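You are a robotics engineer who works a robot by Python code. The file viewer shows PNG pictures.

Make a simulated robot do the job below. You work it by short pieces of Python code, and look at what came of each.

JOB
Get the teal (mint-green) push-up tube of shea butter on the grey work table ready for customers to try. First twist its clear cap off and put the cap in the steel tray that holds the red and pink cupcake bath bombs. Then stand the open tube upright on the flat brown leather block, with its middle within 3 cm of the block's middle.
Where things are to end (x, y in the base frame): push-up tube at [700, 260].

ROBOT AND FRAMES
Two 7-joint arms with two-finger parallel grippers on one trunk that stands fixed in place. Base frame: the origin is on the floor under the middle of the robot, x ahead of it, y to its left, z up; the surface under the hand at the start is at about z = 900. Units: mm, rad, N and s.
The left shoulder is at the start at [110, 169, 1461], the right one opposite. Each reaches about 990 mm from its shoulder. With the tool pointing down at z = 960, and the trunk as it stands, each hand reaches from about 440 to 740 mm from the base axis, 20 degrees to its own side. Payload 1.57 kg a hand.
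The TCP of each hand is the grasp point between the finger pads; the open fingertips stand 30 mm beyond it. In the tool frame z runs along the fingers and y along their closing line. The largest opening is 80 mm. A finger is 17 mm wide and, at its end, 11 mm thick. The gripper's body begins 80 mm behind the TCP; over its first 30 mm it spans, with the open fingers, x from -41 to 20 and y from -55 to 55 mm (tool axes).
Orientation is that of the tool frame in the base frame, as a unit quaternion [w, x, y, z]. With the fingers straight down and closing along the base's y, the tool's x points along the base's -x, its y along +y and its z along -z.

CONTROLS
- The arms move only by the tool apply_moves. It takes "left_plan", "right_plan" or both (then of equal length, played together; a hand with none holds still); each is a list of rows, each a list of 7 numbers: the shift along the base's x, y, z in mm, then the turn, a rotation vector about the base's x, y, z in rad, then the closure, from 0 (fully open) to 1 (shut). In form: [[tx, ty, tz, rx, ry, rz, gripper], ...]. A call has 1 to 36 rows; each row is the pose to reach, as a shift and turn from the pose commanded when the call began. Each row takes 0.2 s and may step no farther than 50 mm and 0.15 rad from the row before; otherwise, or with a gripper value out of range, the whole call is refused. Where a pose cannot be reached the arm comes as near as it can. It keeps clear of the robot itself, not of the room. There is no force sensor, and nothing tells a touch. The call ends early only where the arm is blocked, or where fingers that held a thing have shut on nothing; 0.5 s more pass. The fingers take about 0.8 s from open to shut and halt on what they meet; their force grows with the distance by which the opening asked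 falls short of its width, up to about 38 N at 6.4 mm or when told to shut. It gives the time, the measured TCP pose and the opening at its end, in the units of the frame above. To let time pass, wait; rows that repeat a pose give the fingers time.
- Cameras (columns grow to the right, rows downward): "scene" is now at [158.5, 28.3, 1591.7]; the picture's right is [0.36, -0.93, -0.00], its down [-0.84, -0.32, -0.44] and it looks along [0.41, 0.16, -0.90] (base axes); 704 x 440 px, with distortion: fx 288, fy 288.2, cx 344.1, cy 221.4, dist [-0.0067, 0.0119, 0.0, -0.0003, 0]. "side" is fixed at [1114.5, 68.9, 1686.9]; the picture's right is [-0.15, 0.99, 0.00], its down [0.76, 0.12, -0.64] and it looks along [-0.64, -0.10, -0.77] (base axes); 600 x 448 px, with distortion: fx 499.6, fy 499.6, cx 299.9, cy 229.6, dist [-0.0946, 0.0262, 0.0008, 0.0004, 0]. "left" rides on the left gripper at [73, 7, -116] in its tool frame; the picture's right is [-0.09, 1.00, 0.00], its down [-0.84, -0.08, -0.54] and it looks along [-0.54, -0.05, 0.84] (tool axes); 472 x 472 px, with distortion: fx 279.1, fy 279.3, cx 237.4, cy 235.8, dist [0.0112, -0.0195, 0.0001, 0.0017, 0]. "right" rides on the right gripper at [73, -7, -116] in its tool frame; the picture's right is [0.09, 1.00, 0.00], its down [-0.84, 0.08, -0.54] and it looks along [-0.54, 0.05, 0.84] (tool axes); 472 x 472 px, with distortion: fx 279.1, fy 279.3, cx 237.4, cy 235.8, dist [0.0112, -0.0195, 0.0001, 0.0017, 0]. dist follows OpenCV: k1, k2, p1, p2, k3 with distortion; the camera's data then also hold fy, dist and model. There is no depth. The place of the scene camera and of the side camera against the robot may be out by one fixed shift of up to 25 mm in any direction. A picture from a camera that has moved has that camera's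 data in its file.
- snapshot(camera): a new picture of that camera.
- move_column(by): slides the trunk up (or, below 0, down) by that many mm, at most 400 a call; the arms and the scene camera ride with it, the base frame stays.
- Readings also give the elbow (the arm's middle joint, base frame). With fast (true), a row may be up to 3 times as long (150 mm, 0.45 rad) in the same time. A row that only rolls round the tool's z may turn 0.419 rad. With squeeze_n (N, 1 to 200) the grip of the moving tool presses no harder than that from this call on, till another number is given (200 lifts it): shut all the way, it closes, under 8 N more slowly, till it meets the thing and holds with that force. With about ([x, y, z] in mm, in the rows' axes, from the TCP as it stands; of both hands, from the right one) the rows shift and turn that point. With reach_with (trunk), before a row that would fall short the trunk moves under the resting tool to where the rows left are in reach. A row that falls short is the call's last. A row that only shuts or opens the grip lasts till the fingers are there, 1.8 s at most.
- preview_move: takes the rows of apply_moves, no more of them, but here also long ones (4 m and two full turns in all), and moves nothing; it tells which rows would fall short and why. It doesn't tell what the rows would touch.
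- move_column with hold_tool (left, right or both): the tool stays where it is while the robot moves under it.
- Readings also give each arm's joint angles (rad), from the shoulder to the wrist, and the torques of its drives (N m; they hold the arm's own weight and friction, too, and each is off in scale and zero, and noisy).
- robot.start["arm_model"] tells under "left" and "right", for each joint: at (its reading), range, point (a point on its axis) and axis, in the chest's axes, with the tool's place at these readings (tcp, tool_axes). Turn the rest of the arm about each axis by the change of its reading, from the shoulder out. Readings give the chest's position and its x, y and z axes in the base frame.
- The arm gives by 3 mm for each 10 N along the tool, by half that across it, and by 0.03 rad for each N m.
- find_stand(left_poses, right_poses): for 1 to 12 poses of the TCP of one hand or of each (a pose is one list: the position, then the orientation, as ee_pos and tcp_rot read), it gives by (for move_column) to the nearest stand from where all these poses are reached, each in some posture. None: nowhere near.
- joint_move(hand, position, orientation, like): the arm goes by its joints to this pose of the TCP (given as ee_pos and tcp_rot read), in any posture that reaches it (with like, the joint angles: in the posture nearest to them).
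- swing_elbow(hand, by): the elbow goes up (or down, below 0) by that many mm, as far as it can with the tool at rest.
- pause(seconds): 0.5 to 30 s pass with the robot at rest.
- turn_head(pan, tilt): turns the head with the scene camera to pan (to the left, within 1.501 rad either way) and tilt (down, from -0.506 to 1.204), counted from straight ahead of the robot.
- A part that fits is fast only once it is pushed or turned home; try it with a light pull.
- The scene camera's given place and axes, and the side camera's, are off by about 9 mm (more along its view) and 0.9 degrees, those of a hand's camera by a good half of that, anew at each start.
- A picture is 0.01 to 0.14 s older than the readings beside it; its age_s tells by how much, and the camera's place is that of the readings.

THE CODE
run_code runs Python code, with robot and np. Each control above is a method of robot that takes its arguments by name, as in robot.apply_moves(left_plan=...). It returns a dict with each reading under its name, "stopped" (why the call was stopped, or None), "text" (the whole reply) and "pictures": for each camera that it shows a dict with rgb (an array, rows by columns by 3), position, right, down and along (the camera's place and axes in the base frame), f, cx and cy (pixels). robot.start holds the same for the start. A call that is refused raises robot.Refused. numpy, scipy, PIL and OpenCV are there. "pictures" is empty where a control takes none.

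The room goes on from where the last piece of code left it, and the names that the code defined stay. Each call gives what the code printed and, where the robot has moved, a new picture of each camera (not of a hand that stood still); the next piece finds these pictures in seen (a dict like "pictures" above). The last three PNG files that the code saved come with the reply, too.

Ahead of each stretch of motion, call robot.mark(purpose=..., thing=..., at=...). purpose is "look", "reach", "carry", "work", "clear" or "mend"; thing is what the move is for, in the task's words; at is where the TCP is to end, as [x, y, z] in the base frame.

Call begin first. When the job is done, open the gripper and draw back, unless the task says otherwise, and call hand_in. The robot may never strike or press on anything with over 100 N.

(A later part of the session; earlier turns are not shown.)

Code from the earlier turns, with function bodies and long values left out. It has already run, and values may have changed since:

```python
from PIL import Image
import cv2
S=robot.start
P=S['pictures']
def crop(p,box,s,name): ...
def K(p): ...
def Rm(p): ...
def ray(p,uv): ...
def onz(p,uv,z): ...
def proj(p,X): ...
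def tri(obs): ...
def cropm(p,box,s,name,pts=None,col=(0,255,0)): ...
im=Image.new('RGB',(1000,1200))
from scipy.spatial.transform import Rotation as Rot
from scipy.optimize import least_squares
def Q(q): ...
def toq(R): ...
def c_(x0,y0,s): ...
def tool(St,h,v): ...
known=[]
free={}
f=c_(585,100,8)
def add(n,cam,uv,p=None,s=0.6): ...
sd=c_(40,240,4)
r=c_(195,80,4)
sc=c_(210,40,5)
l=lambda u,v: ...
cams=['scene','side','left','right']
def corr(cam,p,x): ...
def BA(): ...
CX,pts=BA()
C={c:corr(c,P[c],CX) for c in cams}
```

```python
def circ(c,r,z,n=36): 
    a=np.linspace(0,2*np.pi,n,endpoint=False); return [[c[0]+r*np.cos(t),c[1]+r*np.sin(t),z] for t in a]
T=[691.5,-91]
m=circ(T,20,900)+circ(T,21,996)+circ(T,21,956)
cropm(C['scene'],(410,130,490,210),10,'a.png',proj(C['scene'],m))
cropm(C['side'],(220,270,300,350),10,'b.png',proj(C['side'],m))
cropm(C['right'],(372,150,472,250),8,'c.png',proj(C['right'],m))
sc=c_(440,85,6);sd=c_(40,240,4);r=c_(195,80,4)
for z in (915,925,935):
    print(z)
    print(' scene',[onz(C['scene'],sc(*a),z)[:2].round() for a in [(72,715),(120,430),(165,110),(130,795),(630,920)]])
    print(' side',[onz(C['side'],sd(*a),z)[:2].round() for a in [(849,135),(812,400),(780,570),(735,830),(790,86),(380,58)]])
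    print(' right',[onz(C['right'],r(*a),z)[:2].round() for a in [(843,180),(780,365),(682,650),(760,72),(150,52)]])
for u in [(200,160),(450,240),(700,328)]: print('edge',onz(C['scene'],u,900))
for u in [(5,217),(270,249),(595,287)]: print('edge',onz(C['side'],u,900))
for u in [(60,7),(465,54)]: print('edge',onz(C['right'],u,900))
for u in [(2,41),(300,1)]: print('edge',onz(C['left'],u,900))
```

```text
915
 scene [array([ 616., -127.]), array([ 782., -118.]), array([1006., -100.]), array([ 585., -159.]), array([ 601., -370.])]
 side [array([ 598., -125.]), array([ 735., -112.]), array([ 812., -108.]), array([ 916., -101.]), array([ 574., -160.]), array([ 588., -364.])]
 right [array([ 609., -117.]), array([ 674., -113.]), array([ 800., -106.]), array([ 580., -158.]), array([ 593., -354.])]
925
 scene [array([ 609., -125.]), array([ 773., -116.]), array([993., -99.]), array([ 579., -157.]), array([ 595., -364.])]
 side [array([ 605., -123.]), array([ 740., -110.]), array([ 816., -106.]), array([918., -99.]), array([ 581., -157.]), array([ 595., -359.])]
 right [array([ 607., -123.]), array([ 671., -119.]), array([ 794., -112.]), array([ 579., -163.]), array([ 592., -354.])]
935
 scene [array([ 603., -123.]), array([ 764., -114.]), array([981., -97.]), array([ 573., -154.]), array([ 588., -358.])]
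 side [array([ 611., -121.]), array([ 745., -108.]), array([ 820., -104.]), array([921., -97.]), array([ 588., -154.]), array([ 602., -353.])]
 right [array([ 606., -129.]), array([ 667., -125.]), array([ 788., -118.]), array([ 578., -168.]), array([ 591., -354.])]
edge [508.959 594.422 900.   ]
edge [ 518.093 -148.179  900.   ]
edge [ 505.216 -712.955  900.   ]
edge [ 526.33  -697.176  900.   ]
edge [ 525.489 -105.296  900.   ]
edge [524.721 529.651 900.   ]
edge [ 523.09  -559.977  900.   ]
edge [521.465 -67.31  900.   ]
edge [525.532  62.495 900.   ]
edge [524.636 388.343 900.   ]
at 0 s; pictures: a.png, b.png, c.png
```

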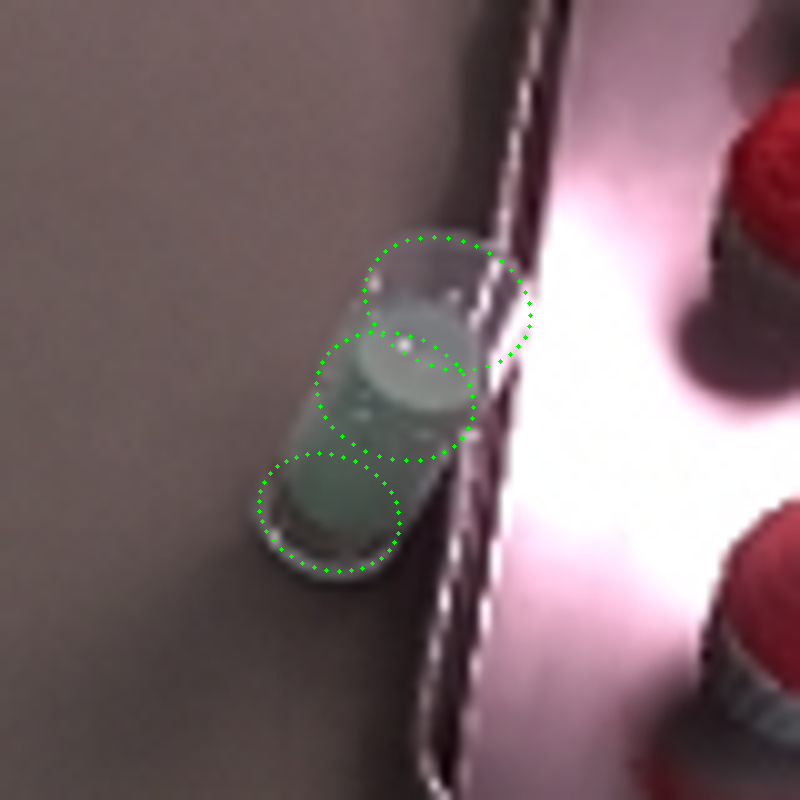

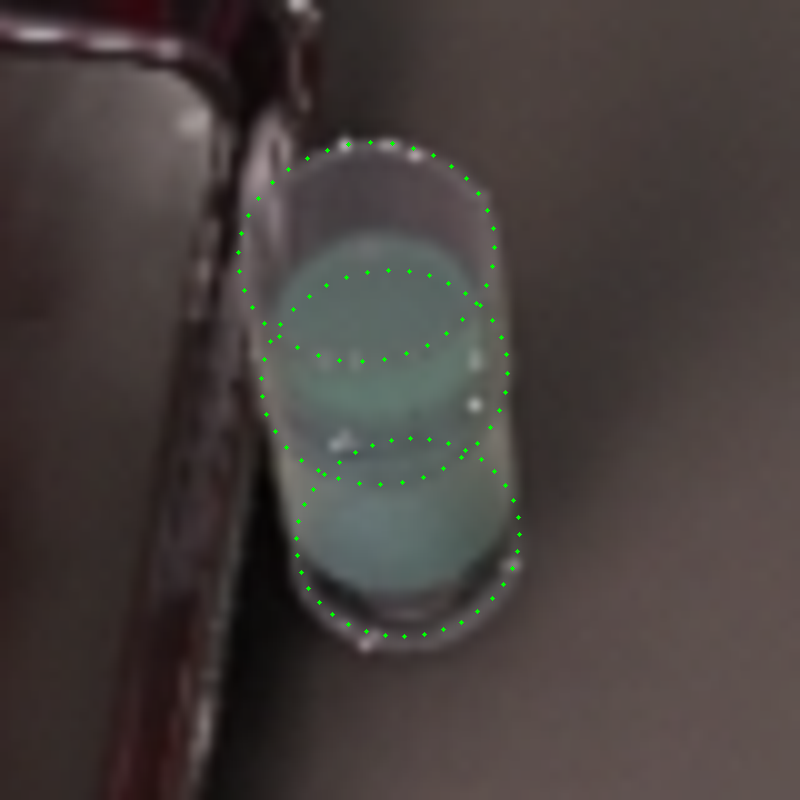

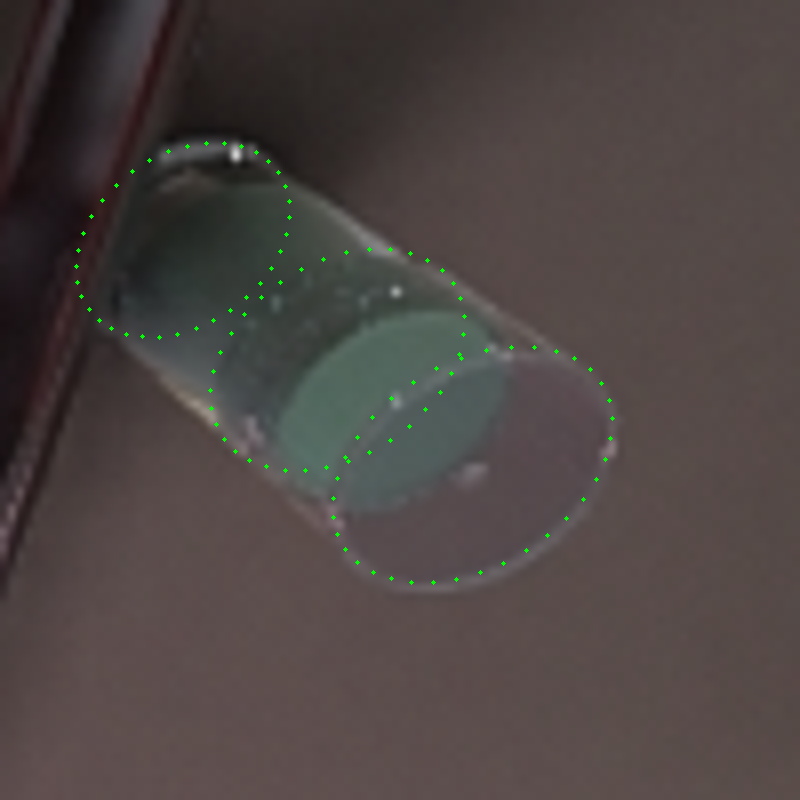

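```python
AM=S['arm_model']
def fk(h,q,St=S,full=False):
    m=AM[h];R=Rot.identity();t=np.zeros(3);pp=[]
    for i in range(7):
        p=np.array(m['point'][i]);pp.append(R.apply(p)+t)
        r=Rot.from_rotvec(np.array(m['axis'][i])*(q[i]-m['at'][i]))
        t=t+R.apply(p-r.apply(p));R=R*r
    Rc=Rot.from_matrix(np.array(St['chest axes']).T);c=np.array(St['chest position'])
    pos=Rc.apply(R.apply(m['tcp'])+t)+c;Rt=Rc*R*Rot.from_matrix(np.array(m['tool_axes']).T)
    return (pos,Rt,Rc.apply(pp)+c) if full else (pos,Rt)
DOWN=Q([0,0,1,0])
def Rz(a): return Rot.from_rotvec([0,0,a])
def side(az,tilt):
    az,tilt=np.radians([az,tilt])
    z=np.array([np.cos(az)*np.cos(tilt),np.sin(az)*np.cos(tilt),-np.sin(tilt)])
    x=np.array([np.cos(az)*np.sin(tilt),np.sin(az)*np.sin(tilt),np.cos(tilt)])
    return Rot.from_matrix(np.array([x,np.cross(z,x),z]).T)
def row(St,h,pos,R,g):
    return list(map(float,np.array(pos)-St[h+'_ee_pos']))+list(map(float,(R*Q(St[h+'_tcp_rot']).inv()).as_rotvec()))+[g]
for az in (-90,-80,-70):
    R=side(az,20);z=R.apply([0,0,1])
    g=np.array([691.5,-91,935])-14*z
    print(az,g,robot.preview_move(left_plan=[row(S,'left',g-70*z,R,0),row(S,'left',g,R,0)])['text'])
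    print(robot.find_stand(left_poses=[list(g)+toq(R),list(g+[9,351,20])+toq(R)])['text'])
```

```text
-90 [691.5   -77.844 939.788] left hand would fall short: row 1, 2 (row 1: joint 6 at its end (1 is at the shoulder); short by 246.0 mm and 1.222 rad; the last pose is in reach with the trunk moved by -100.0 mm; with reach_with the robot looks for a place from which the rows are in reach)
by: None
-80 [689.216 -78.044 939.788] every row is in reach
by: None
-70 [687.    -78.638 939.788] every row is in reach
by: -300.0
at 0 s; pictures: scene, side
```

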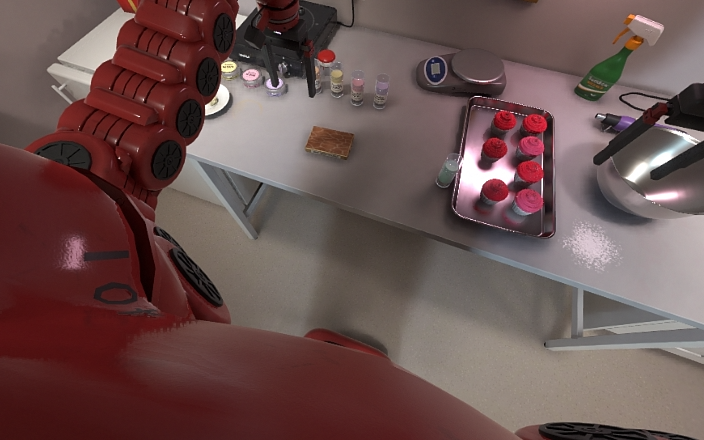

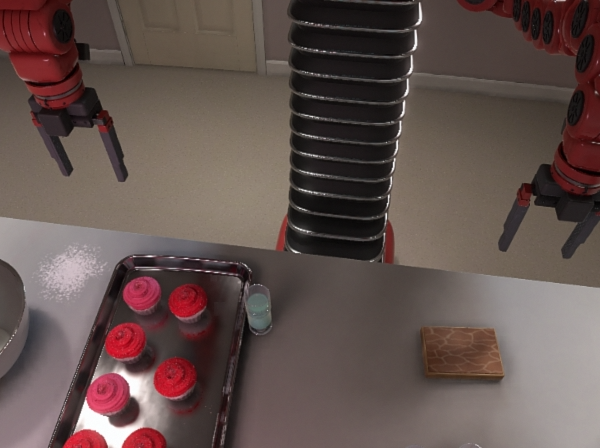

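```python
def ik(h,pos,R,q0,dz=0,w=3.0):
    rg=np.array(AM[h]['range']);mid=rg.mean(1);half=(rg[:,1]-rg[:,0])/2
    def res(q):
        p,r=fk(h,q);u=(q-mid)/half
        return np.concatenate([p+[0,0,dz]-pos,300*(r*R.inv()).as_rotvec(),w*u[:6]**3])
    o=least_squares(res,np.clip(q0,rg[:,0]+1e-4,rg[:,1]-1e-4),bounds=(rg[:,0],rg[:,1]))
    return o.x,np.linalg.norm(o.fun[:6]),abs((o.x-mid)/half)[:6].max()
for dz in (0,-50,-100,-150):
    print('dz',dz)
    for az in (-85,-75,-65):
        R=side(az,20);z=R.apply([0,0,1]);g=np.array([691.5,-91,935])-14*z
        for nm,p in (('pre',g-70*z),('g',g)):
            q,e,u=ik('left',p,R,[1,.3,-.3,.1,1,-.4,0],dz);print(' L',az,nm,q.round(2),round(e,1),round(u,2),(fk('left',q,full=True)[2][3]+[0,0,dz]).round())
    for az in (-60,-45,-30):
        R=side(az,20);z=R.apply([0,0,1]);g=np.array([700,260,955])-14*z
        q,e,u=ik('left',g,R,[1,.3,-.3,.1,1,-.4,0],dz);print(' Lplace',az,q.round(2),round(e,1),round(u,2))
    for p in ([691,-91,998],[691,-91,1090],[755,-175,945],[620,-170,945]):
        q,e,u=ik('right',np.array(p),DOWN,S['right_joint angles'],dz);print(' R',p,q.round(2),round(e,1),round(u,2))
```

```text
dz 0
 L -85 pre [ 0.23  0.31  0.02  0.08  1.2  -0.52  1.21] 22.9 0.77 [ 478.  232. 1138.]
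 L -85 g [ 0.11  0.3   0.02  0.07  1.24 -0.48  1.21] 38.8 0.7 [ 477.  188. 1128.]
 L -75 pre [ 0.5   0.31 -0.16  0.02  1.11 -0.43  1.09] 0.0 0.63 [ 476.  254. 1142.]
 L -75 g [ 0.09  0.29  0.03  0.06  1.33 -0.43  1.18] 14.2 0.63 [ 470.  184. 1118.]
 L -65 pre [ 0.77  0.28 -0.33 -0.05  1.11 -0.3   0.92] 0.0 0.52 [ 455.  275. 1140.]
 L -65 g [ 0.38  0.26 -0.17  0.06  1.17 -0.34  1.18] 0.0 0.51 [ 459.  196. 1104.]
 Lplace -60 [ 0.71  0.31  0.01  0.08  1.18 -0.54  1.19] 23.3 0.79
 Lplace -45 [ 1.03  0.31 -0.19  0.    1.11 -0.4   1.06] 0.0 0.59
 Lplace -30 [ 1.31  0.25 -0.35 -0.06  1.2  -0.25  0.8 ] 0.0 0.56
 R [691, -91, 998] [ 0.03  0.5  -0.08 -0.   -0.01 -0.5   0.14] 0.0 0.73
 R [691, -91, 1090] [-0.14  0.57  0.04 -0.02 -0.01 -0.54  0.06] 0.0 0.86
 R [755, -175, 945] [ 0.15  0.4  -0.08  0.15 -0.05 -0.58 -0.03] 39.6 0.85
 R [620, -170, 945] [ 0.49  0.5  -0.34 -0.11 -0.05 -0.36  0.22] 0.0 0.72
dz -50
 L -85 pre [ 0.22  0.34  0.02  0.07  1.21 -0.54  1.28] 4.2 0.8 [ 492.  233. 1114.]
 L -85 g [ 0.1   0.33  0.02  0.07  1.24 -0.5   1.28] 18.5 0.73 [ 491.  188. 1102.]
 L -75 pre [ 0.67  0.35 -0.29 -0.03  1.06 -0.39  1.12] 0.0 0.57 [ 484.  273. 1137.]
 L -75 g [ 0.34  0.32 -0.15  0.04  1.15 -0.41  1.23] 0.0 0.6 [ 490.  204. 1102.]
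 L -65 pre [ 0.86  0.32 -0.4  -0.09  1.19 -0.27  0.89] 0.0 0.64 [ 464.  288. 1135.]
 L -65 g [ 0.57  0.3  -0.3  -0.01  1.15 -0.29  1.1 ] 0.0 0.48 [ 478.  220. 1104.]
 Lplace -60 [ 0.71  0.34  0.02  0.08  1.19 -0.56  1.26] 4.4 0.82
 Lplace -45 [ 1.18  0.35 -0.3  -0.04  1.1  -0.37  1.06] 0.0 0.54
 Lplace -30 [ 1.41  0.29 -0.43 -0.1   1.26 -0.22  0.78] 0.0 0.69
 R [691, -91, 998] [-0.06  0.54 -0.02 -0.02  0.   -0.51  0.1 ] 0.0 0.81
 R [691, -91, 1090] [-0.14  0.6   0.04 -0.02 -0.02 -0.58  0.06] 0.0 0.92
 R [755, -175, 945] [ 0.15  0.43 -0.08  0.15 -0.04 -0.61 -0.02] 30.0 0.9
 R [620, -170, 945] [ 0.51  0.55 -0.36 -0.13  0.07 -0.37  0.19] 0.0 0.83
dz -100
 L -85 pre [ 0.48  0.39 -0.17  0.02  1.09 -0.5   1.28] 0.0 0.74 [ 507.  258. 1117.]
 L -85 g [ 0.1   0.36  0.02  0.07  1.24 -0.51  1.36] 1.5 0.76 [ 503.  189. 1080.]
 L -75 pre [ 0.76  0.39 -0.36 -0.06  1.12 -0.37  1.14] 0.0 0.57 [ 489.  283. 1134.]
 L -75 g [ 0.52  0.36 -0.28 -0.    1.09 -0.37  1.27] 0.0 0.55 [ 499.  222. 1097.]
 L -65 pre [ 0.93  0.37 -0.47 -0.12  1.3  -0.26  0.9 ] 0.0 0.76 [ 467.  293. 1131.]
 L -65 g [ 0.66  0.35 -0.38 -0.06  1.23 -0.27  1.07] 0.0 0.6 [ 488.  232. 1101.]
 Lplace -60 [ 0.95  0.39 -0.16  0.01  1.09 -0.51  1.24] 0.0 0.75
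 Lplace -45 [ 1.26  0.39 -0.37 -0.08  1.16 -0.35  1.08] 0.0 0.59
 Lplace -30 [ 1.48  0.33 -0.51 -0.13  1.34 -0.21  0.82] 0.1 0.81
 R [691, -91, 998] [-0.14  0.58  0.04 -0.02 -0.01 -0.55  0.06] 0.0 0.87
 R [691, -91, 1090] [-0.09  0.63  0.   -0.   -0.   -0.62  0.08] 0.1 0.96
 R [755, -175, 945] [ 0.15  0.46 -0.08  0.15 -0.03 -0.64 -0.02] 24.1 0.95
 R [620, -170, 945] [ 0.5   0.61 -0.35 -0.15  0.17 -0.39  0.12] 0.1 0.93
dz -150
 L -85 pre [ 0.61  0.43 -0.27  0.01  1.08 -0.49  1.38] 0.0 0.72 [ 506.  269. 1103.]
 L -85 g [ 0.39  0.4  -0.19  0.03  1.11 -0.47  1.4 ] 0.0 0.69 [ 516.  212. 1078.]
 L -75 pre [ 0.82  0.44 -0.42 -0.08  1.2  -0.37  1.19] 0.0 0.66 [ 488.  286. 1129.]
 L -75 g [ 0.61  0.41 -0.35 -0.03  1.13 -0.36  1.31] 0.0 0.56 [ 504.  230. 1093.]
 L -65 pre [ 0.99  0.43 -0.54 -0.14  1.42 -0.26  0.96] 0.1 0.86 [ 464.  292. 1129.]
 L -65 g [ 0.73  0.4  -0.44 -0.09  1.31 -0.25  1.1 ] 0.0 0.7 [ 491.  237. 1097.]
 Lplace -60 [ 1.09  0.43 -0.26 -0.    1.08 -0.5   1.33] 0.0 0.73
 Lplace -45 [ 1.32  0.44 -0.43 -0.1   1.25 -0.35  1.12] 0.0 0.68
 Lplace -30 [ 1.54  0.39 -0.58 -0.14  1.43 -0.21  0.92] 0.1 0.93
 R [691, -91, 998] [-0.14  0.61  0.04 -0.02 -0.02 -0.58  0.06] 0.0 0.92
 R [691, -91, 1090] [ 0.02  0.65 -0.07  0.03  0.05 -0.68  0.13] 1.7 1.0
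 R [755, -175, 945] [ 0.15  0.49 -0.07  0.15 -0.02 -0.68 -0.01] 21.9 0.99
 R [620, -170, 945] [ 0.81  0.65 -0.55 -0.06  0.33 -0.5   0.24] 0.3 1.0
at 0 s; pictures: none, as the robot has not moved
```

```python
from scipy.spatial.transform import Slerp
RL=side(-80,20);zL=RL.apply([0,0,1])
gL=np.array([691.5,-91,937])-13*zL
robot.mark(purpose='reach',thing='teal push-up tube',at=list(map(float,gL)))
St=robot.move_column(by=-80)
print(St['text'])
def prof(n,a=0.25):
    t=(np.arange(n)+.5)/n;v=np.minimum(1,np.minimum(t,1-t)/a);s=np.cumsum(v);return s/s[-1]
def path(p0,R0,p1,R1,n,g0,g1,ctrl=None,rv=None,a=0.25):
    p0=np.array(p0,float);p1=np.array(p1,float)
    if rv is None: rv=(R1*R0.inv()).as_rotvec()
    cp=[p0]+[np.array(c,float) for c in (ctrl or [])]+[p1];rows=[]
    for s in prof(n,a):
        b=list(cp)
        while len(b)>1: b=[(1-s)*b[i]+s*b[i+1] for i in range(len(b)-1)]
        rows.append([float(v) for v in list(b[0]-p0)+list(np.array(rv)*s)+[min(1,max(0,g0+(g1-g0)*s))]])
    return rows
def steps(rows):
    r=np.vstack([np.zeros(7),rows]);Rr=Rot.from_rotvec(r[:,3:6])
    return np.linalg.norm(np.diff(r[:,:3],axis=0),axis=1).max().round(1),(Rr[1:]*Rr[:-1].inv()).magnitude().max().round(3)
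RR=Rz(-2.75)*DOWN
lp=path(St['left_ee_pos'],Q(St['left_tcp_rot']),gL-65*zL,RL,24,0,0.1,ctrl=[gL-170*zL],a=0.2)
rp=path(St['right_ee_pos'],Q(St['right_tcp_rot']),[691.5,-91,1070],RR,24,0,0.15,ctrl=[[670,-150,1085]],a=0.2)
print(steps(lp),steps(rp))
print(robot.preview_move(left_plan=lp,right_plan=rp)['text'])
```

```text
t: 1.7
left_ee_pos: [639.0, 314.3, 1079.5]
left_tcp_rot: [-0.001, 0.0, 1.0, 0.0]
left_opening: 80.4
left_joint angles: [1.101, 0.581, -0.538, 0.106, 0.171, -0.689, 0.052]
left_joint torques: [-0.53, 11.44, 3.18, 6.14, 0.12, -0.09, 0.01]
left_elbow: [444.3, 324.2, 1300.6]
right_ee_pos: [624.2, -344.7, 1122.5]
right_tcp_rot: [0.0, 0.001, 1.0, 0.0]
right_opening: 79.9
right_joint angles: [1.18, 0.644, -0.524, 0.086, 0.356, -0.689, 0.019]
right_joint torques: [-0.54, 8.01, 5.42, 3.4, 0.01, -0.1, -0.08]
right_elbow: [432.4, -347.4, 1339.4]
trunk travel left (down, up): [-695.0, 195.0]
chest position: [4.7, -0.3, 1297.6]
chest axes: [[1.0, 0.0, -0.0029], [0.0, 1.0, 0.0001], [0.0029, -0.0001, 1.0]]
head pan, tilt: [0.368, 1.114]
(np.float64(23.6), np.float64(0.106)) (np.float64(18.8), np.float64(0.143))
right hand would fall short: row 24 (row 24: joint 2, 7 at its end (1 is at the shoulder); short by 3.0 mm and 0.052 rad; another posture of the arm reaches the last pose; with reach_with the robot looks for a place from which the rows are in reach)
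at 2 s; pictures: scene, right, left, side
```

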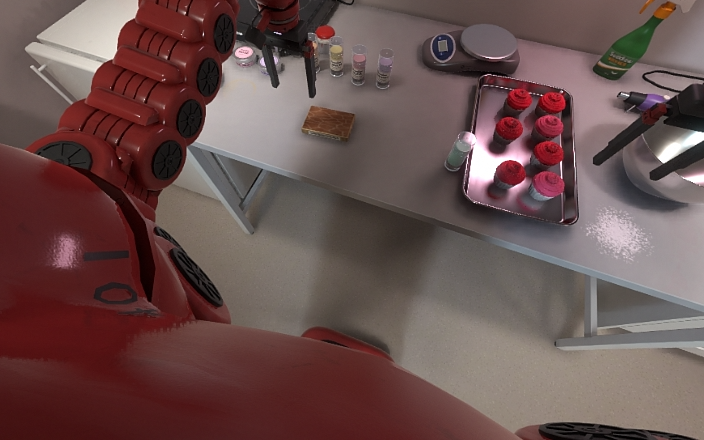

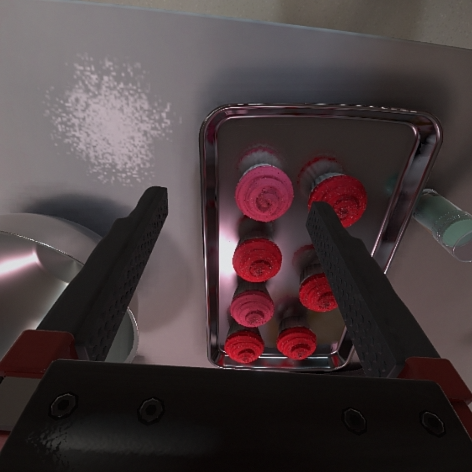

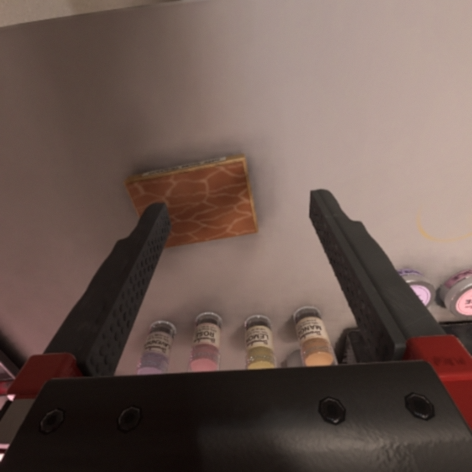

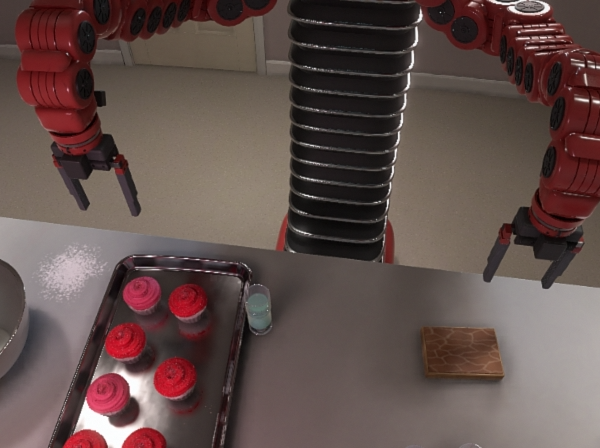

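```python
P1=dict(seen)
for y0 in (-2.6,-2.5):
    RR=Rz(y0)*DOWN
    lp=path(St['left_ee_pos'],Q(St['left_tcp_rot']),gL-65*zL,RL,22,0,0.1,ctrl=[gL-170*zL],a=0.18)
    rp=path(St['right_ee_pos'],Q(St['right_tcp_rot']),[691.5,-91,1065],RR,22,0,0.15,ctrl=[[670,-150,1080]],a=0.18)
    print(steps(lp),steps(rp))
    l2=lp+[row(St,'left',gL,RL,0.5)]*9
    r2=rp+[row(St,'right',[691.5,-91,1003],Rz(a)*RR,0.47) for a in (0,1,2,3,4,5,5.4,5.6,5.8)]
    print(robot.preview_move(left_plan=l2,right_plan=r2)['text'])
crop(seen['side'],(0,20,160,230),5,'a.png')
```

```text
(np.float64(25.5), np.float64(0.113)) (np.float64(20.5), np.float64(0.144))
right hand would fall short: row 31 (row 31: joint 2, 7 at its end (1 is at the shoulder); short by 2.0 mm and 0.349 rad; another posture of the arm reaches the last pose; with reach_with the robot looks for a place from which the rows are in reach)
(np.float64(25.5), np.float64(0.113)) (np.float64(20.5), np.float64(0.138))
right hand would fall short: row 31 (row 31: joint 6, 7 at its end (1 is at the shoulder); short by 1.0 mm and 0.262 rad; another posture of the arm reaches the last pose; with reach_with the robot looks for a place from which the rows are in reach)
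at 2 s; pictures: scene, side, a.png
```

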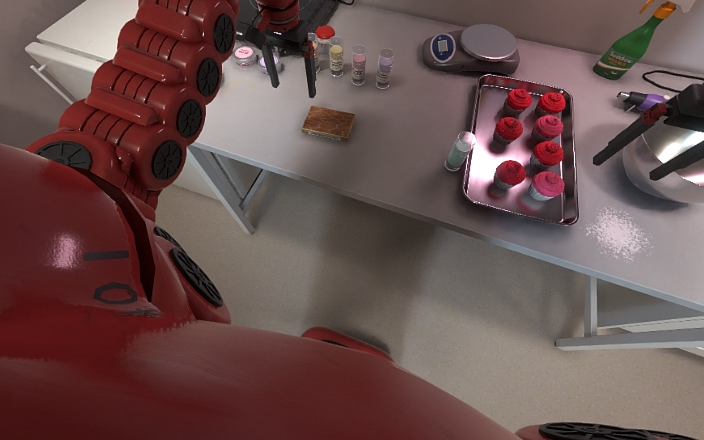

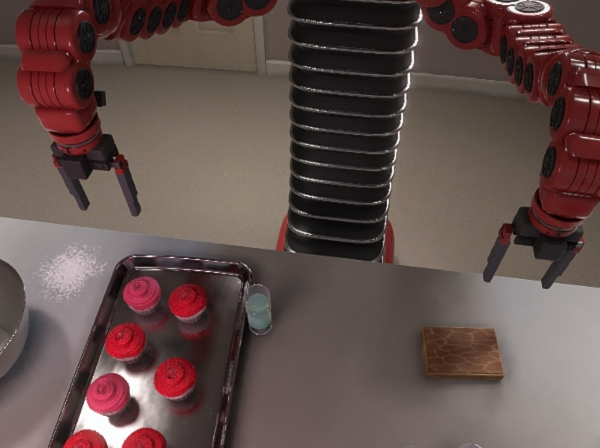

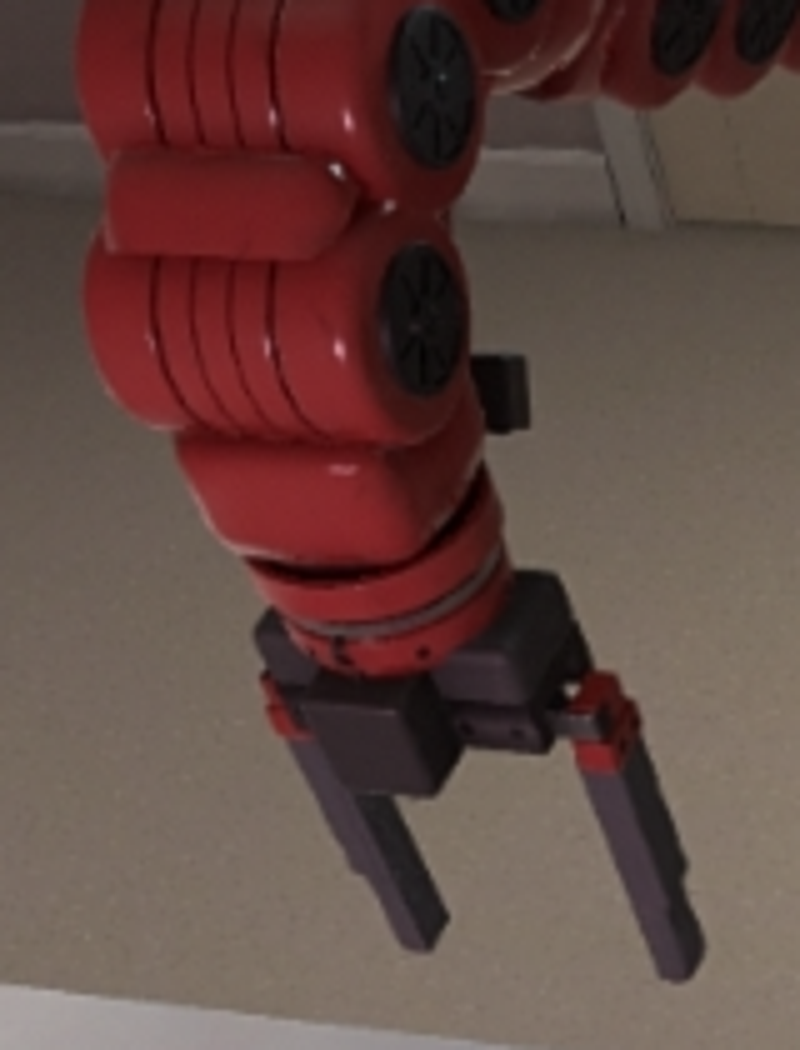

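```python
RR=Rz(-2.6)*DOWN
lp=path(St['left_ee_pos'],Q(St['left_tcp_rot']),gL-65*zL,RL,22,0,0.1,ctrl=[gL-170*zL],a=0.18)
rp=path(St['right_ee_pos'],Q(St['right_tcp_rot']),[691.5,-91,1065],RR,22,0,0.15,ctrl=[[670,-150,1080]],a=0.18)
robot.mark(purpose='reach',thing='teal push-up tube',at=list(map(float,gL)))
St=robot.apply_moves(left_plan=lp,right_plan=rp)
print(St['text']);print(gL-65*zL,toq(RL),toq(RR))
```

```text
t: 7.4
left_ee_pos: [678.7, -19.2, 964.0]
left_tcp_rot: [0.368, 0.626, -0.529, 0.438]
left_opening: 70.7
left_joint angles: [0.616, 0.565, -0.363, -0.213, 1.548, -0.396, 0.876]
left_joint torques: [0.18, 13.44, 1.89, 5.77, 1.84, -0.3, 0.01]
left_elbow: [497.5, 247.2, 1187.7]
right_ee_pos: [688.7, -91.2, 1065.3]
right_tcp_rot: [0.0, 0.963, 0.268, 0.001]
right_opening: 67.9
right_joint angles: [0.485, 0.613, -0.405, 0.035, 0.202, -0.627, 2.971]
right_joint torques: [0.47, 10.75, 3.09, 3.57, 0.1, 0.12, -0.05]
right_elbow: [500.0, -162.4, 1313.1]
left joints allow a turn about the tool's z of: [4.712, -2.269]
right joints allow a turn about the tool's z of: [0.0, -5.934]
trunk travel left (down, up): [-695.0, 195.0]
chest position: [4.6, -0.5, 1296.1]
chest axes: [[1.0, 0.0, -0.0035], [0.0, 1.0, -0.0001], [0.0035, 0.0001, 1.0]]
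head pan, tilt: [0.368, 1.114]
[678.772 -18.818 963.678] [np.float64(0.36868782649461235), np.float64(0.6275068715971331), np.float64(-0.5265407845183632), np.float64(0.43938504177070503)] [np.float64(0.0), np.float64(0.963558185417193), np.float64(0.26749882862458735), np.float64(0.0)]
at 7 s; pictures: scene, right, left, side
```

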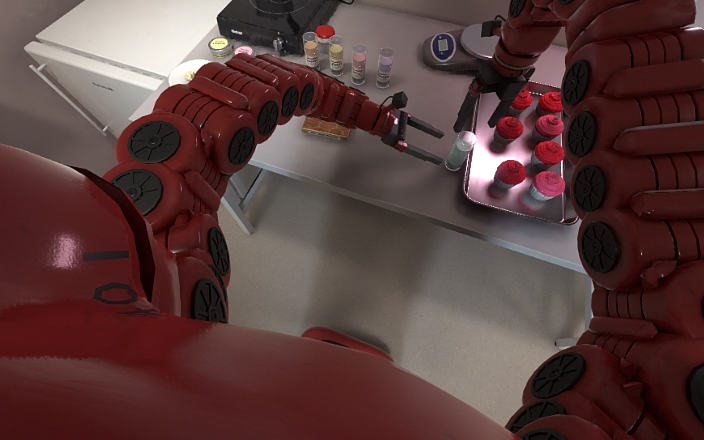

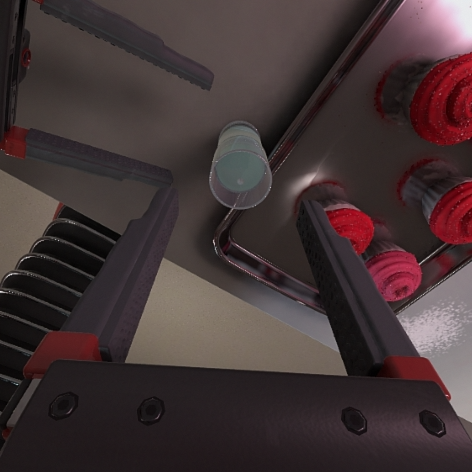

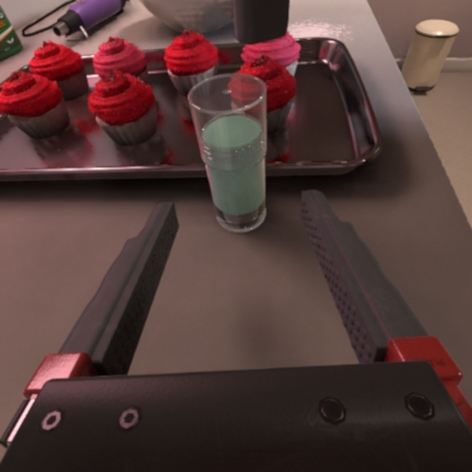

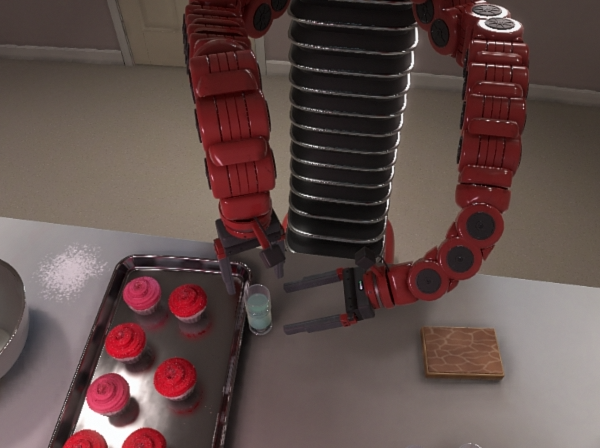

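```python
P2=dict(seen);S2=St
C2={c:corr(c,P2[c],CX) for c in cams}
m=circ(T,20,900)+circ(T,21,997)+circ(T,21,957)
cropm(C2['left'],(170,60,300,245),6,'a.png',proj(C2['left'],m))
cropm(C2['right'],(190,110,290,220),9,'b.png',proj(C2['right'],m))
cropm(C2['left'],(170,60,300,245),6,'c.png')
```

```text
at 7 s; pictures: a.png, b.png, c.png
```

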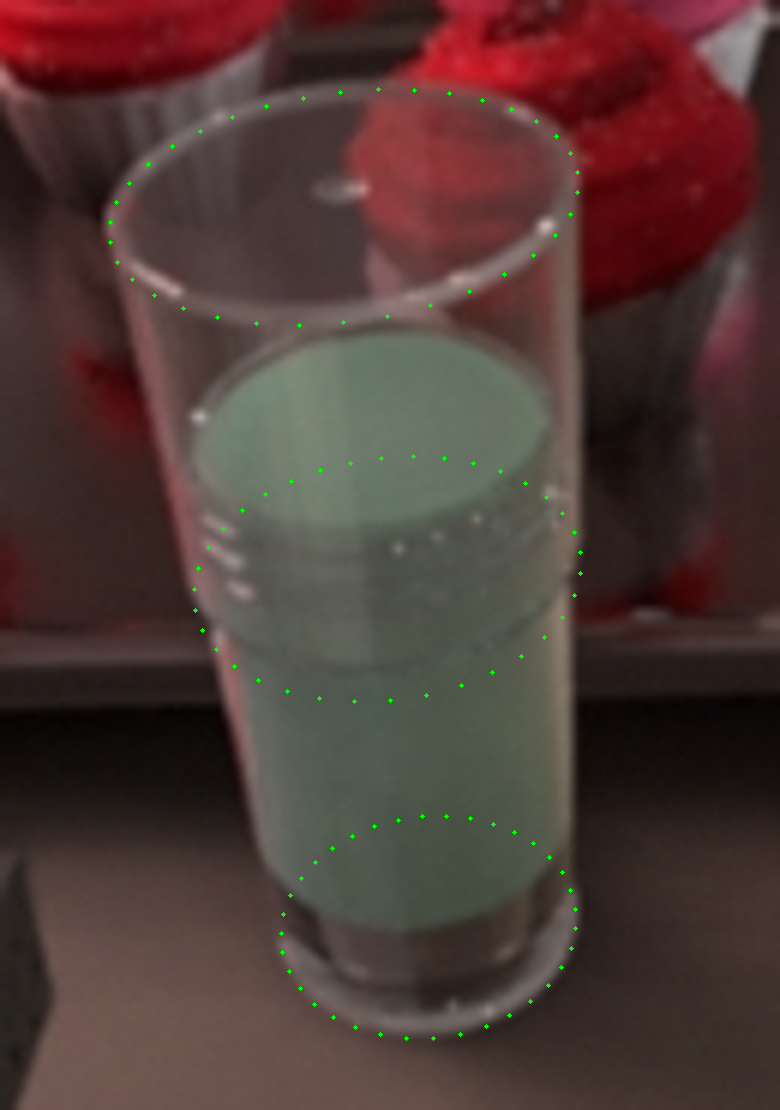

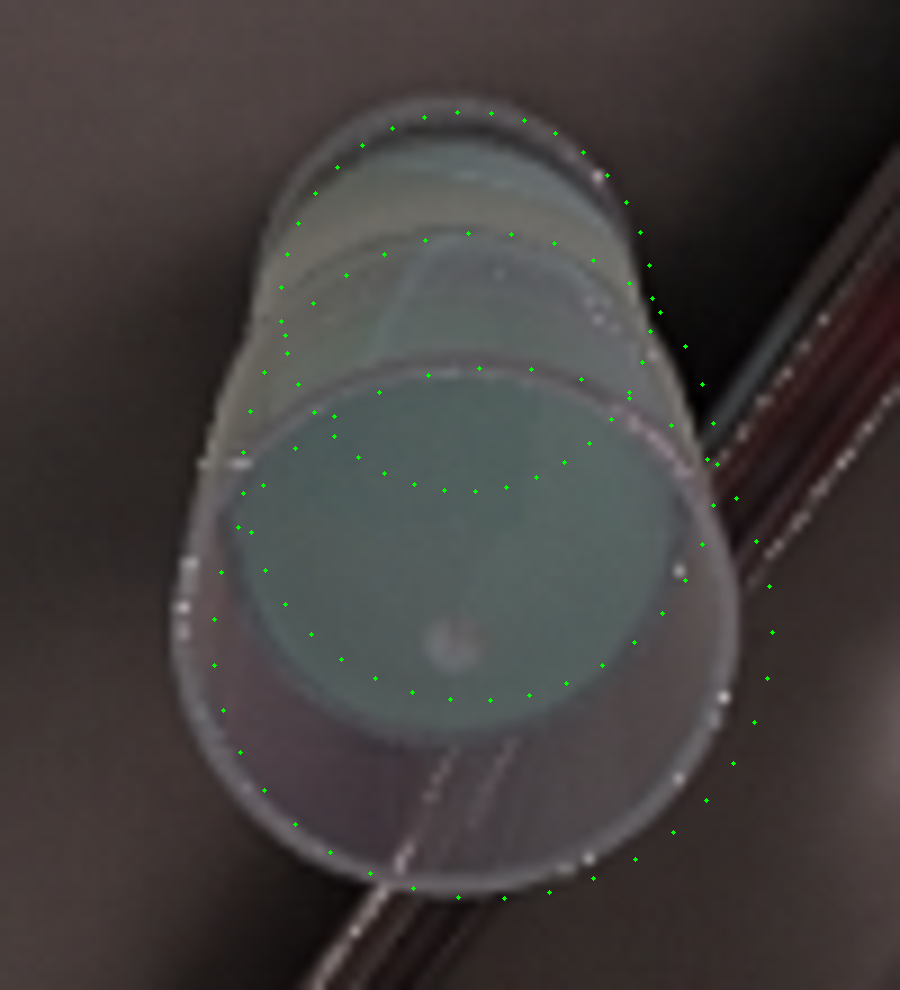

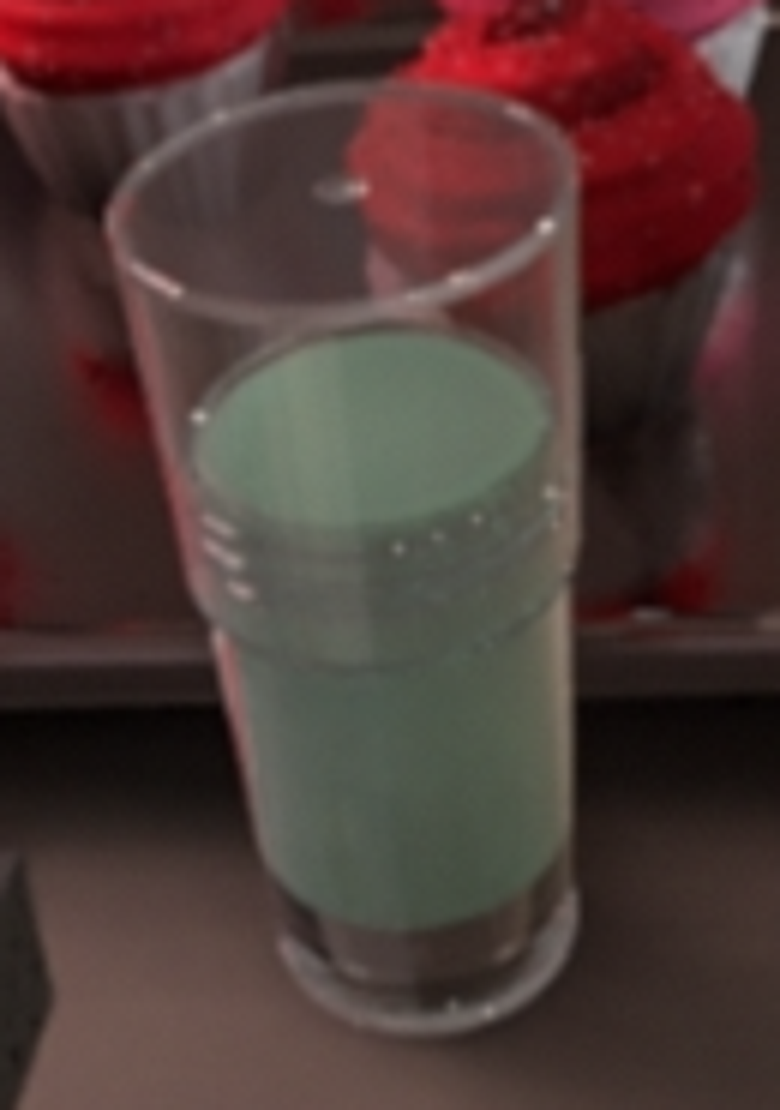

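```python
l=c_(170,60,6);r=c_(190,110,9)
add('captop','left',l(341,189),P2['left'],0.7);add('captop','right',r(453,644),P2['right'],0.7)
add('butter','left',l(372,421),P2['left'],0.8)
CX,pts=BA()
C2={c:corr(c,P2[c],CX) for c in cams}
T=pts['captop'][:2]
m=circ(T,20,900)+circ(T,21,998)+circ(T,21,961)
cropm(C2['left'],(170,60,300,245),6,'a.png',proj(C2['left'],m))
ft=[tool(St,'left',[a,b*35.4,30]) for a in(-8.5,8.5) for b in(-1,1)]+[tool(St,'right',[a,b*34,30]) for a in(-8.5,8.5) for b in(-1,1)]
cropm(C2['right'],(150,55,330,245),6,'b.png',proj(C2['right'],m+ft))
cropm(C2['left'],(190,0,330,100),6,'c.png',proj(C2['left'],m+ft))
```

```text
rms 0.6938989867571471 max 2.616036424408282
[[-0.807 -1.124  4.002  0.01  -0.014 -0.007]
 [-2.52  -1.99   0.375  0.004  0.008 -0.004]
 [-0.165 -2.531  5.679 -0.004  0.004  0.003]
 [-4.64  -1.66   3.412  0.    -0.016 -0.001]] [  0.426 -11.527   2.403]
butter [690.7 -89.7 975.8] [0.5 0.9 0.8]
captop [691.  -88.9 998.6] [0.4 0.8 0.7]
b1 [649.8 319.  918.8] [1.1 1.1 2.5]
b2 [664.1 192.7 916.4] [1.3 1.2 2.4]
b3 [736.6 328.  919. ] [1.2 1.2 2. ]
b4 [750.4 200.5 918.1] [1.4 1.2 2.4]
b5 [668.9 277.  921.8] [1.1 1.  2.2]
b6 [730.7 294.1 921.5] [1.2 1.1 2.1]
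b7 [720.1 225.5 922.5] [1.2 1.2 2.1]
c1 [ 682.  -308.9  960.1] [1.5 1.4 2.7]
c2 [ 683.2 -220.1  959.5] [1.3 1.5 2.4]
c3 [ 778.5 -304.3  959.6] [1.6 1.5 2.4]
c4 [ 871.8 -297.   957.7] [1.8 2.2 2.8]
c5 [ 828.2 -200.8  957.6] [1.5 1.5 2.2]
c6 [ 943.  -209.2  959.8] [1.6 1.6 2.3]
rose [840.1 590.  948.1] [16.6 15.8 18.5]
red [1009.8  394.7  951.7] [11.3  3.4  8.5]
y [917.7 319.7 971.1] [6.4 1.7 5.5]
p [904.1 245.  971.1] [4.8 1.5 4.3]
v [915.9 169.8 972.3] [4.2 1.7 3.7]
at 7 s; pictures: a.png, b.png, c.png
```

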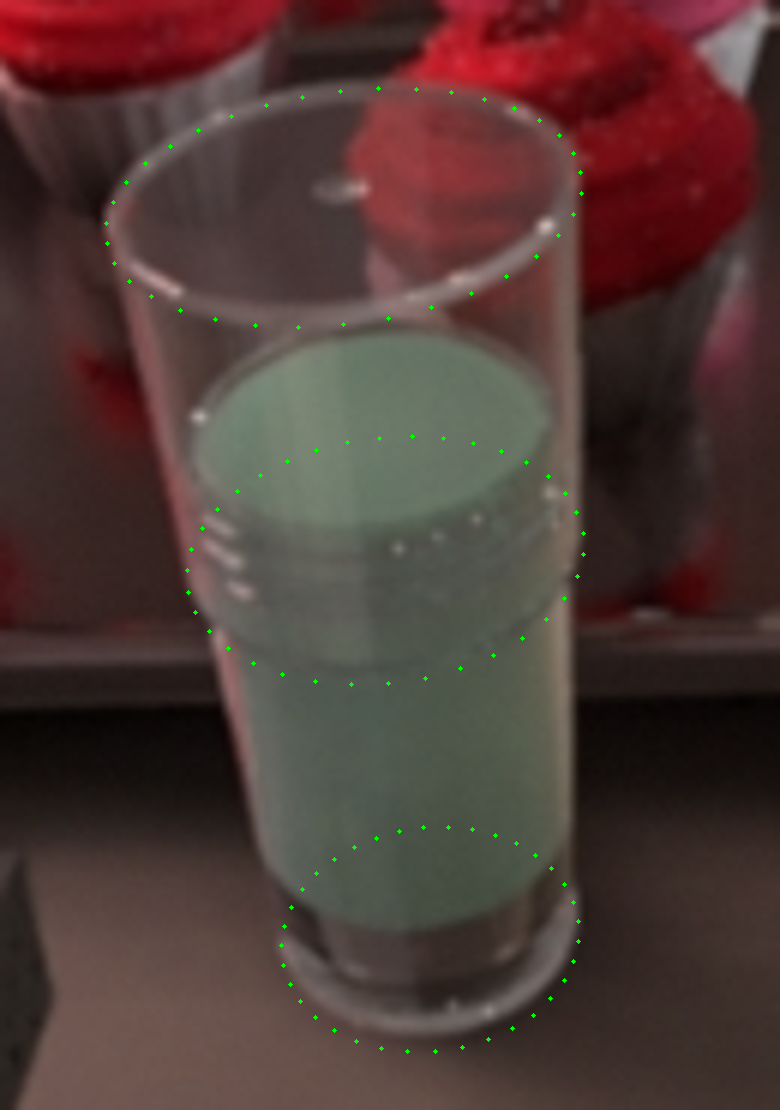

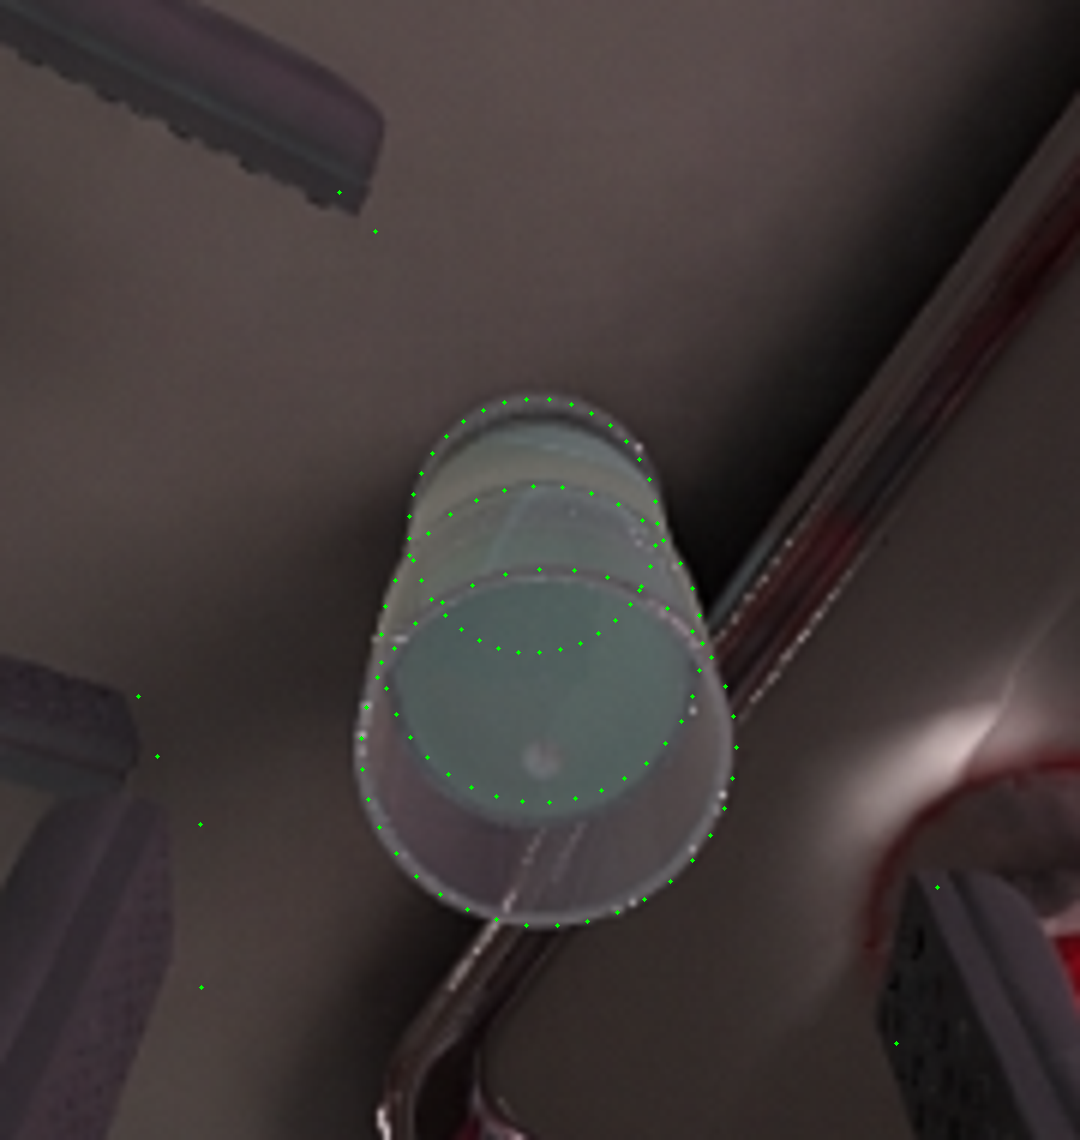

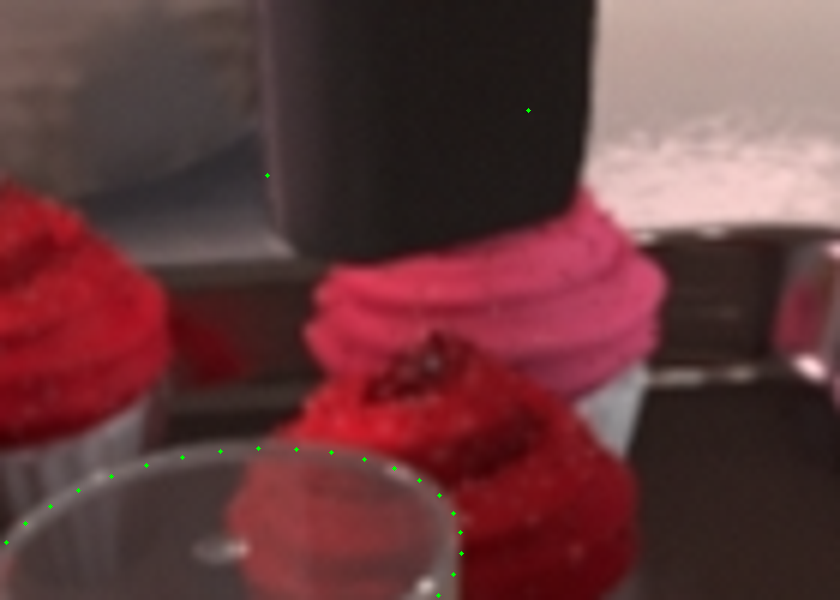

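```python
for nm,Sx,Px in (('0',S,P),('2',S2,P2),('2b',S2,S2['pictures'])):
    for h in ('left','right'):
        if h not in Px: continue
        Rt=Q(Sx[h+'_tcp_rot']);p=Px[h]
        print(nm,h,Sx[h+'_ee_pos'],Rt.inv().apply(p['position']-np.array(Sx[h+'_ee_pos'])),Rt.inv().apply(p['along']),Rt.inv().apply(p['right']))
for i in range(2):
    s=robot.snapshot(camera='right');print(s['text'],s['pictures']['right']['position'])
for h in ('left','right'): print(fk(h,S2[h+'_joint angles'],S2)[0],fk(h,S[h+'_joint angles'],S)[0])
```

```text
0 left [639.9, 314.6, 1158.9] [  73.334    7.2   -116.954] [-0.541 -0.049  0.84 ] [-0.092  0.996 -0.001]
0 right [624.1, -345.0, 1201.4] [  72.059   -5.644 -115.244] [-0.538  0.052  0.841] [ 0.094  0.996 -0.002]
2 left [678.7, -19.2, 964.0] [  72.51     8.112 -116.468] [-0.54  -0.051  0.84 ] [-0.091  0.996  0.002]
2 right [688.7, -91.2, 1065.3] [  73.78    -8.231 -114.462] [-0.539  0.051  0.841] [ 0.093  0.996 -0.001]
taken [ 747.4  -46.1 1179.9]
taken [ 747.4  -46.1 1179.9]
[ 647.184  -67.536 1097.07 ] [ 633.454  313.918 1160.957]
[ 675.966  -86.916 1082.327] [ 619.101 -342.998 1204.46 ]
at 7 s; pictures: none, as the robot has not moved
```

```python
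NOM={'left':np.array([73,7,-116.]),'right':np.array([73,-7,-116.])}
views={}
def reg(h,Sx,p):
    Rt=Q(Sx[h+'_tcp_rot']);tp=(np.array(Sx[h+'_ee_pos'])+p['position']-Rt.apply(NOM[h]))/2
    views[id(p)]=dict(h=h,tp=tp,R=Rt,p=p,i=len(views),rd=np.array(Sx[h+'_ee_pos']))
for h in ('left','right'): reg(h,S,P[h]);reg(h,S2,P2[h])
def hcam(h,Sx,p,x=None):
    Rt=Q(Sx[h+'_tcp_rot']);q=dict(p);q['position']=np.array(Sx[h+'_ee_pos'])+Rt.apply(NOM[h]);return corr(h,q,CX if x is None else x)
# tool-fixed points: (camera, picture, picture-of-the-hand, tool point, uv, sigma)
kn=[]
for c,p,X,uv,s in known:
    h='left' if X[1]>0 else 'right'
    kn.append((c,p,P[h],Q(S[h+'_tcp_rot']).inv().apply(X-S[h+'_ee_pos']),uv,s))
r=c_(150,55,6)
for b,uv in ((-1,(357,215)),): kn.append(('right',P2['right'],P2['left'],np.array([8.5,b*35.7,30]),r(*uv),1.2))
kn.append(('right',P2['right'],P2['left'],np.array([8.5,35.7,30]),r(138,740),1.5))
def BA2():
    names=list(free);nv=len(views);o0=27+3*nv
    x0=np.concatenate([CX,np.zeros(3*nv)]+[tri([(p,uv) for c,p,uv,s in free[n]])[0] for n in names])
    def tp(v,x): return v['tp']+x[27+3*v['i']:30+3*v['i']]
    def cam(c,p,x):
        if id(p) in views:
            v=views[id(p)];p=dict(p);p['position']=tp(v,x)+v['R'].apply(NOM[c])
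        return corr(c,p,x)
    def res(x):
        r=[]
        for i in range(4):
            r+=list(x[6*i:6*i+3]/(np.array([5,5,8]) if i<2 else np.array([3,3,4.5])))+list(x[6*i+3:6*i+6]/(0.01 if i<2 else 0.006))
        r+=list(x[24:27]/14)+list(x[27:o0]/0.6)
        for c,p,ph,X,uv,s in kn:
            v=views[id(ph)];r+=list((proj(cam(c,p,x),tp(v,x)+v['R'].apply(X))[0]-uv)/s)
        for j,n in enumerate(names):
            for c,p,uv,s in free[n]: r+=list((proj(cam(c,p,x),x[o0+3*j:o0+3+3*j])[0]-uv)/s)
        return np.array(r)
    o=least_squares(res,x0,x_scale='jac',loss='soft_l1')
    print('rms',np.sqrt(np.mean(o.fun**2)),abs(o.fun).max());print(o.x[:24].reshape(4,6),o.x[24:27])
    for v in views.values(): v['fit']=tp(v,o.x);print(v['h'],v['rd'],v['fit'])
    return o.x[:27],{n:o.x[o0+3*j:o0+3+3*j] for j,n in enumerate(names)}
CX,pts=BA2()
for n in ('captop','butter','b5','b6','b7','c2','c5'): print(n,pts[n])
```

```text
rms 0.6287708866913015 2.1373724317812464
[[-1.044 -1.432  5.503  0.009 -0.012 -0.006]
 [-3.171 -2.668  0.593  0.006  0.005 -0.003]
 [ 0.056 -2.485  4.543 -0.003  0.004  0.002]
 [-2.967 -1.464  4.799  0.001 -0.013  0.001]] [ -0.079 -14.028   2.798]
left [ 639.9  314.6 1158.9] [ 639.608  314.465 1159.456]
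left [678.7 -19.2 964. ] [678.046 -18.937 963.799]
right [ 624.1 -345.  1201.4] [ 624.546 -344.103 1201.102]
right [ 688.7  -91.2 1065.3] [ 688.935  -90.497 1064.418]
captop [691.306 -90.165 998.689]
butter [691.061 -90.303 975.863]
b5 [668.841 276.928 921.691]
b6 [730.794 294.033 921.604]
b7 [720.067 225.341 922.354]
c2 [ 683.654 -220.238  959.574]
c5 [ 828.306 -200.949  957.748]
at 7 s; pictures: none, as the robot has not moved
```

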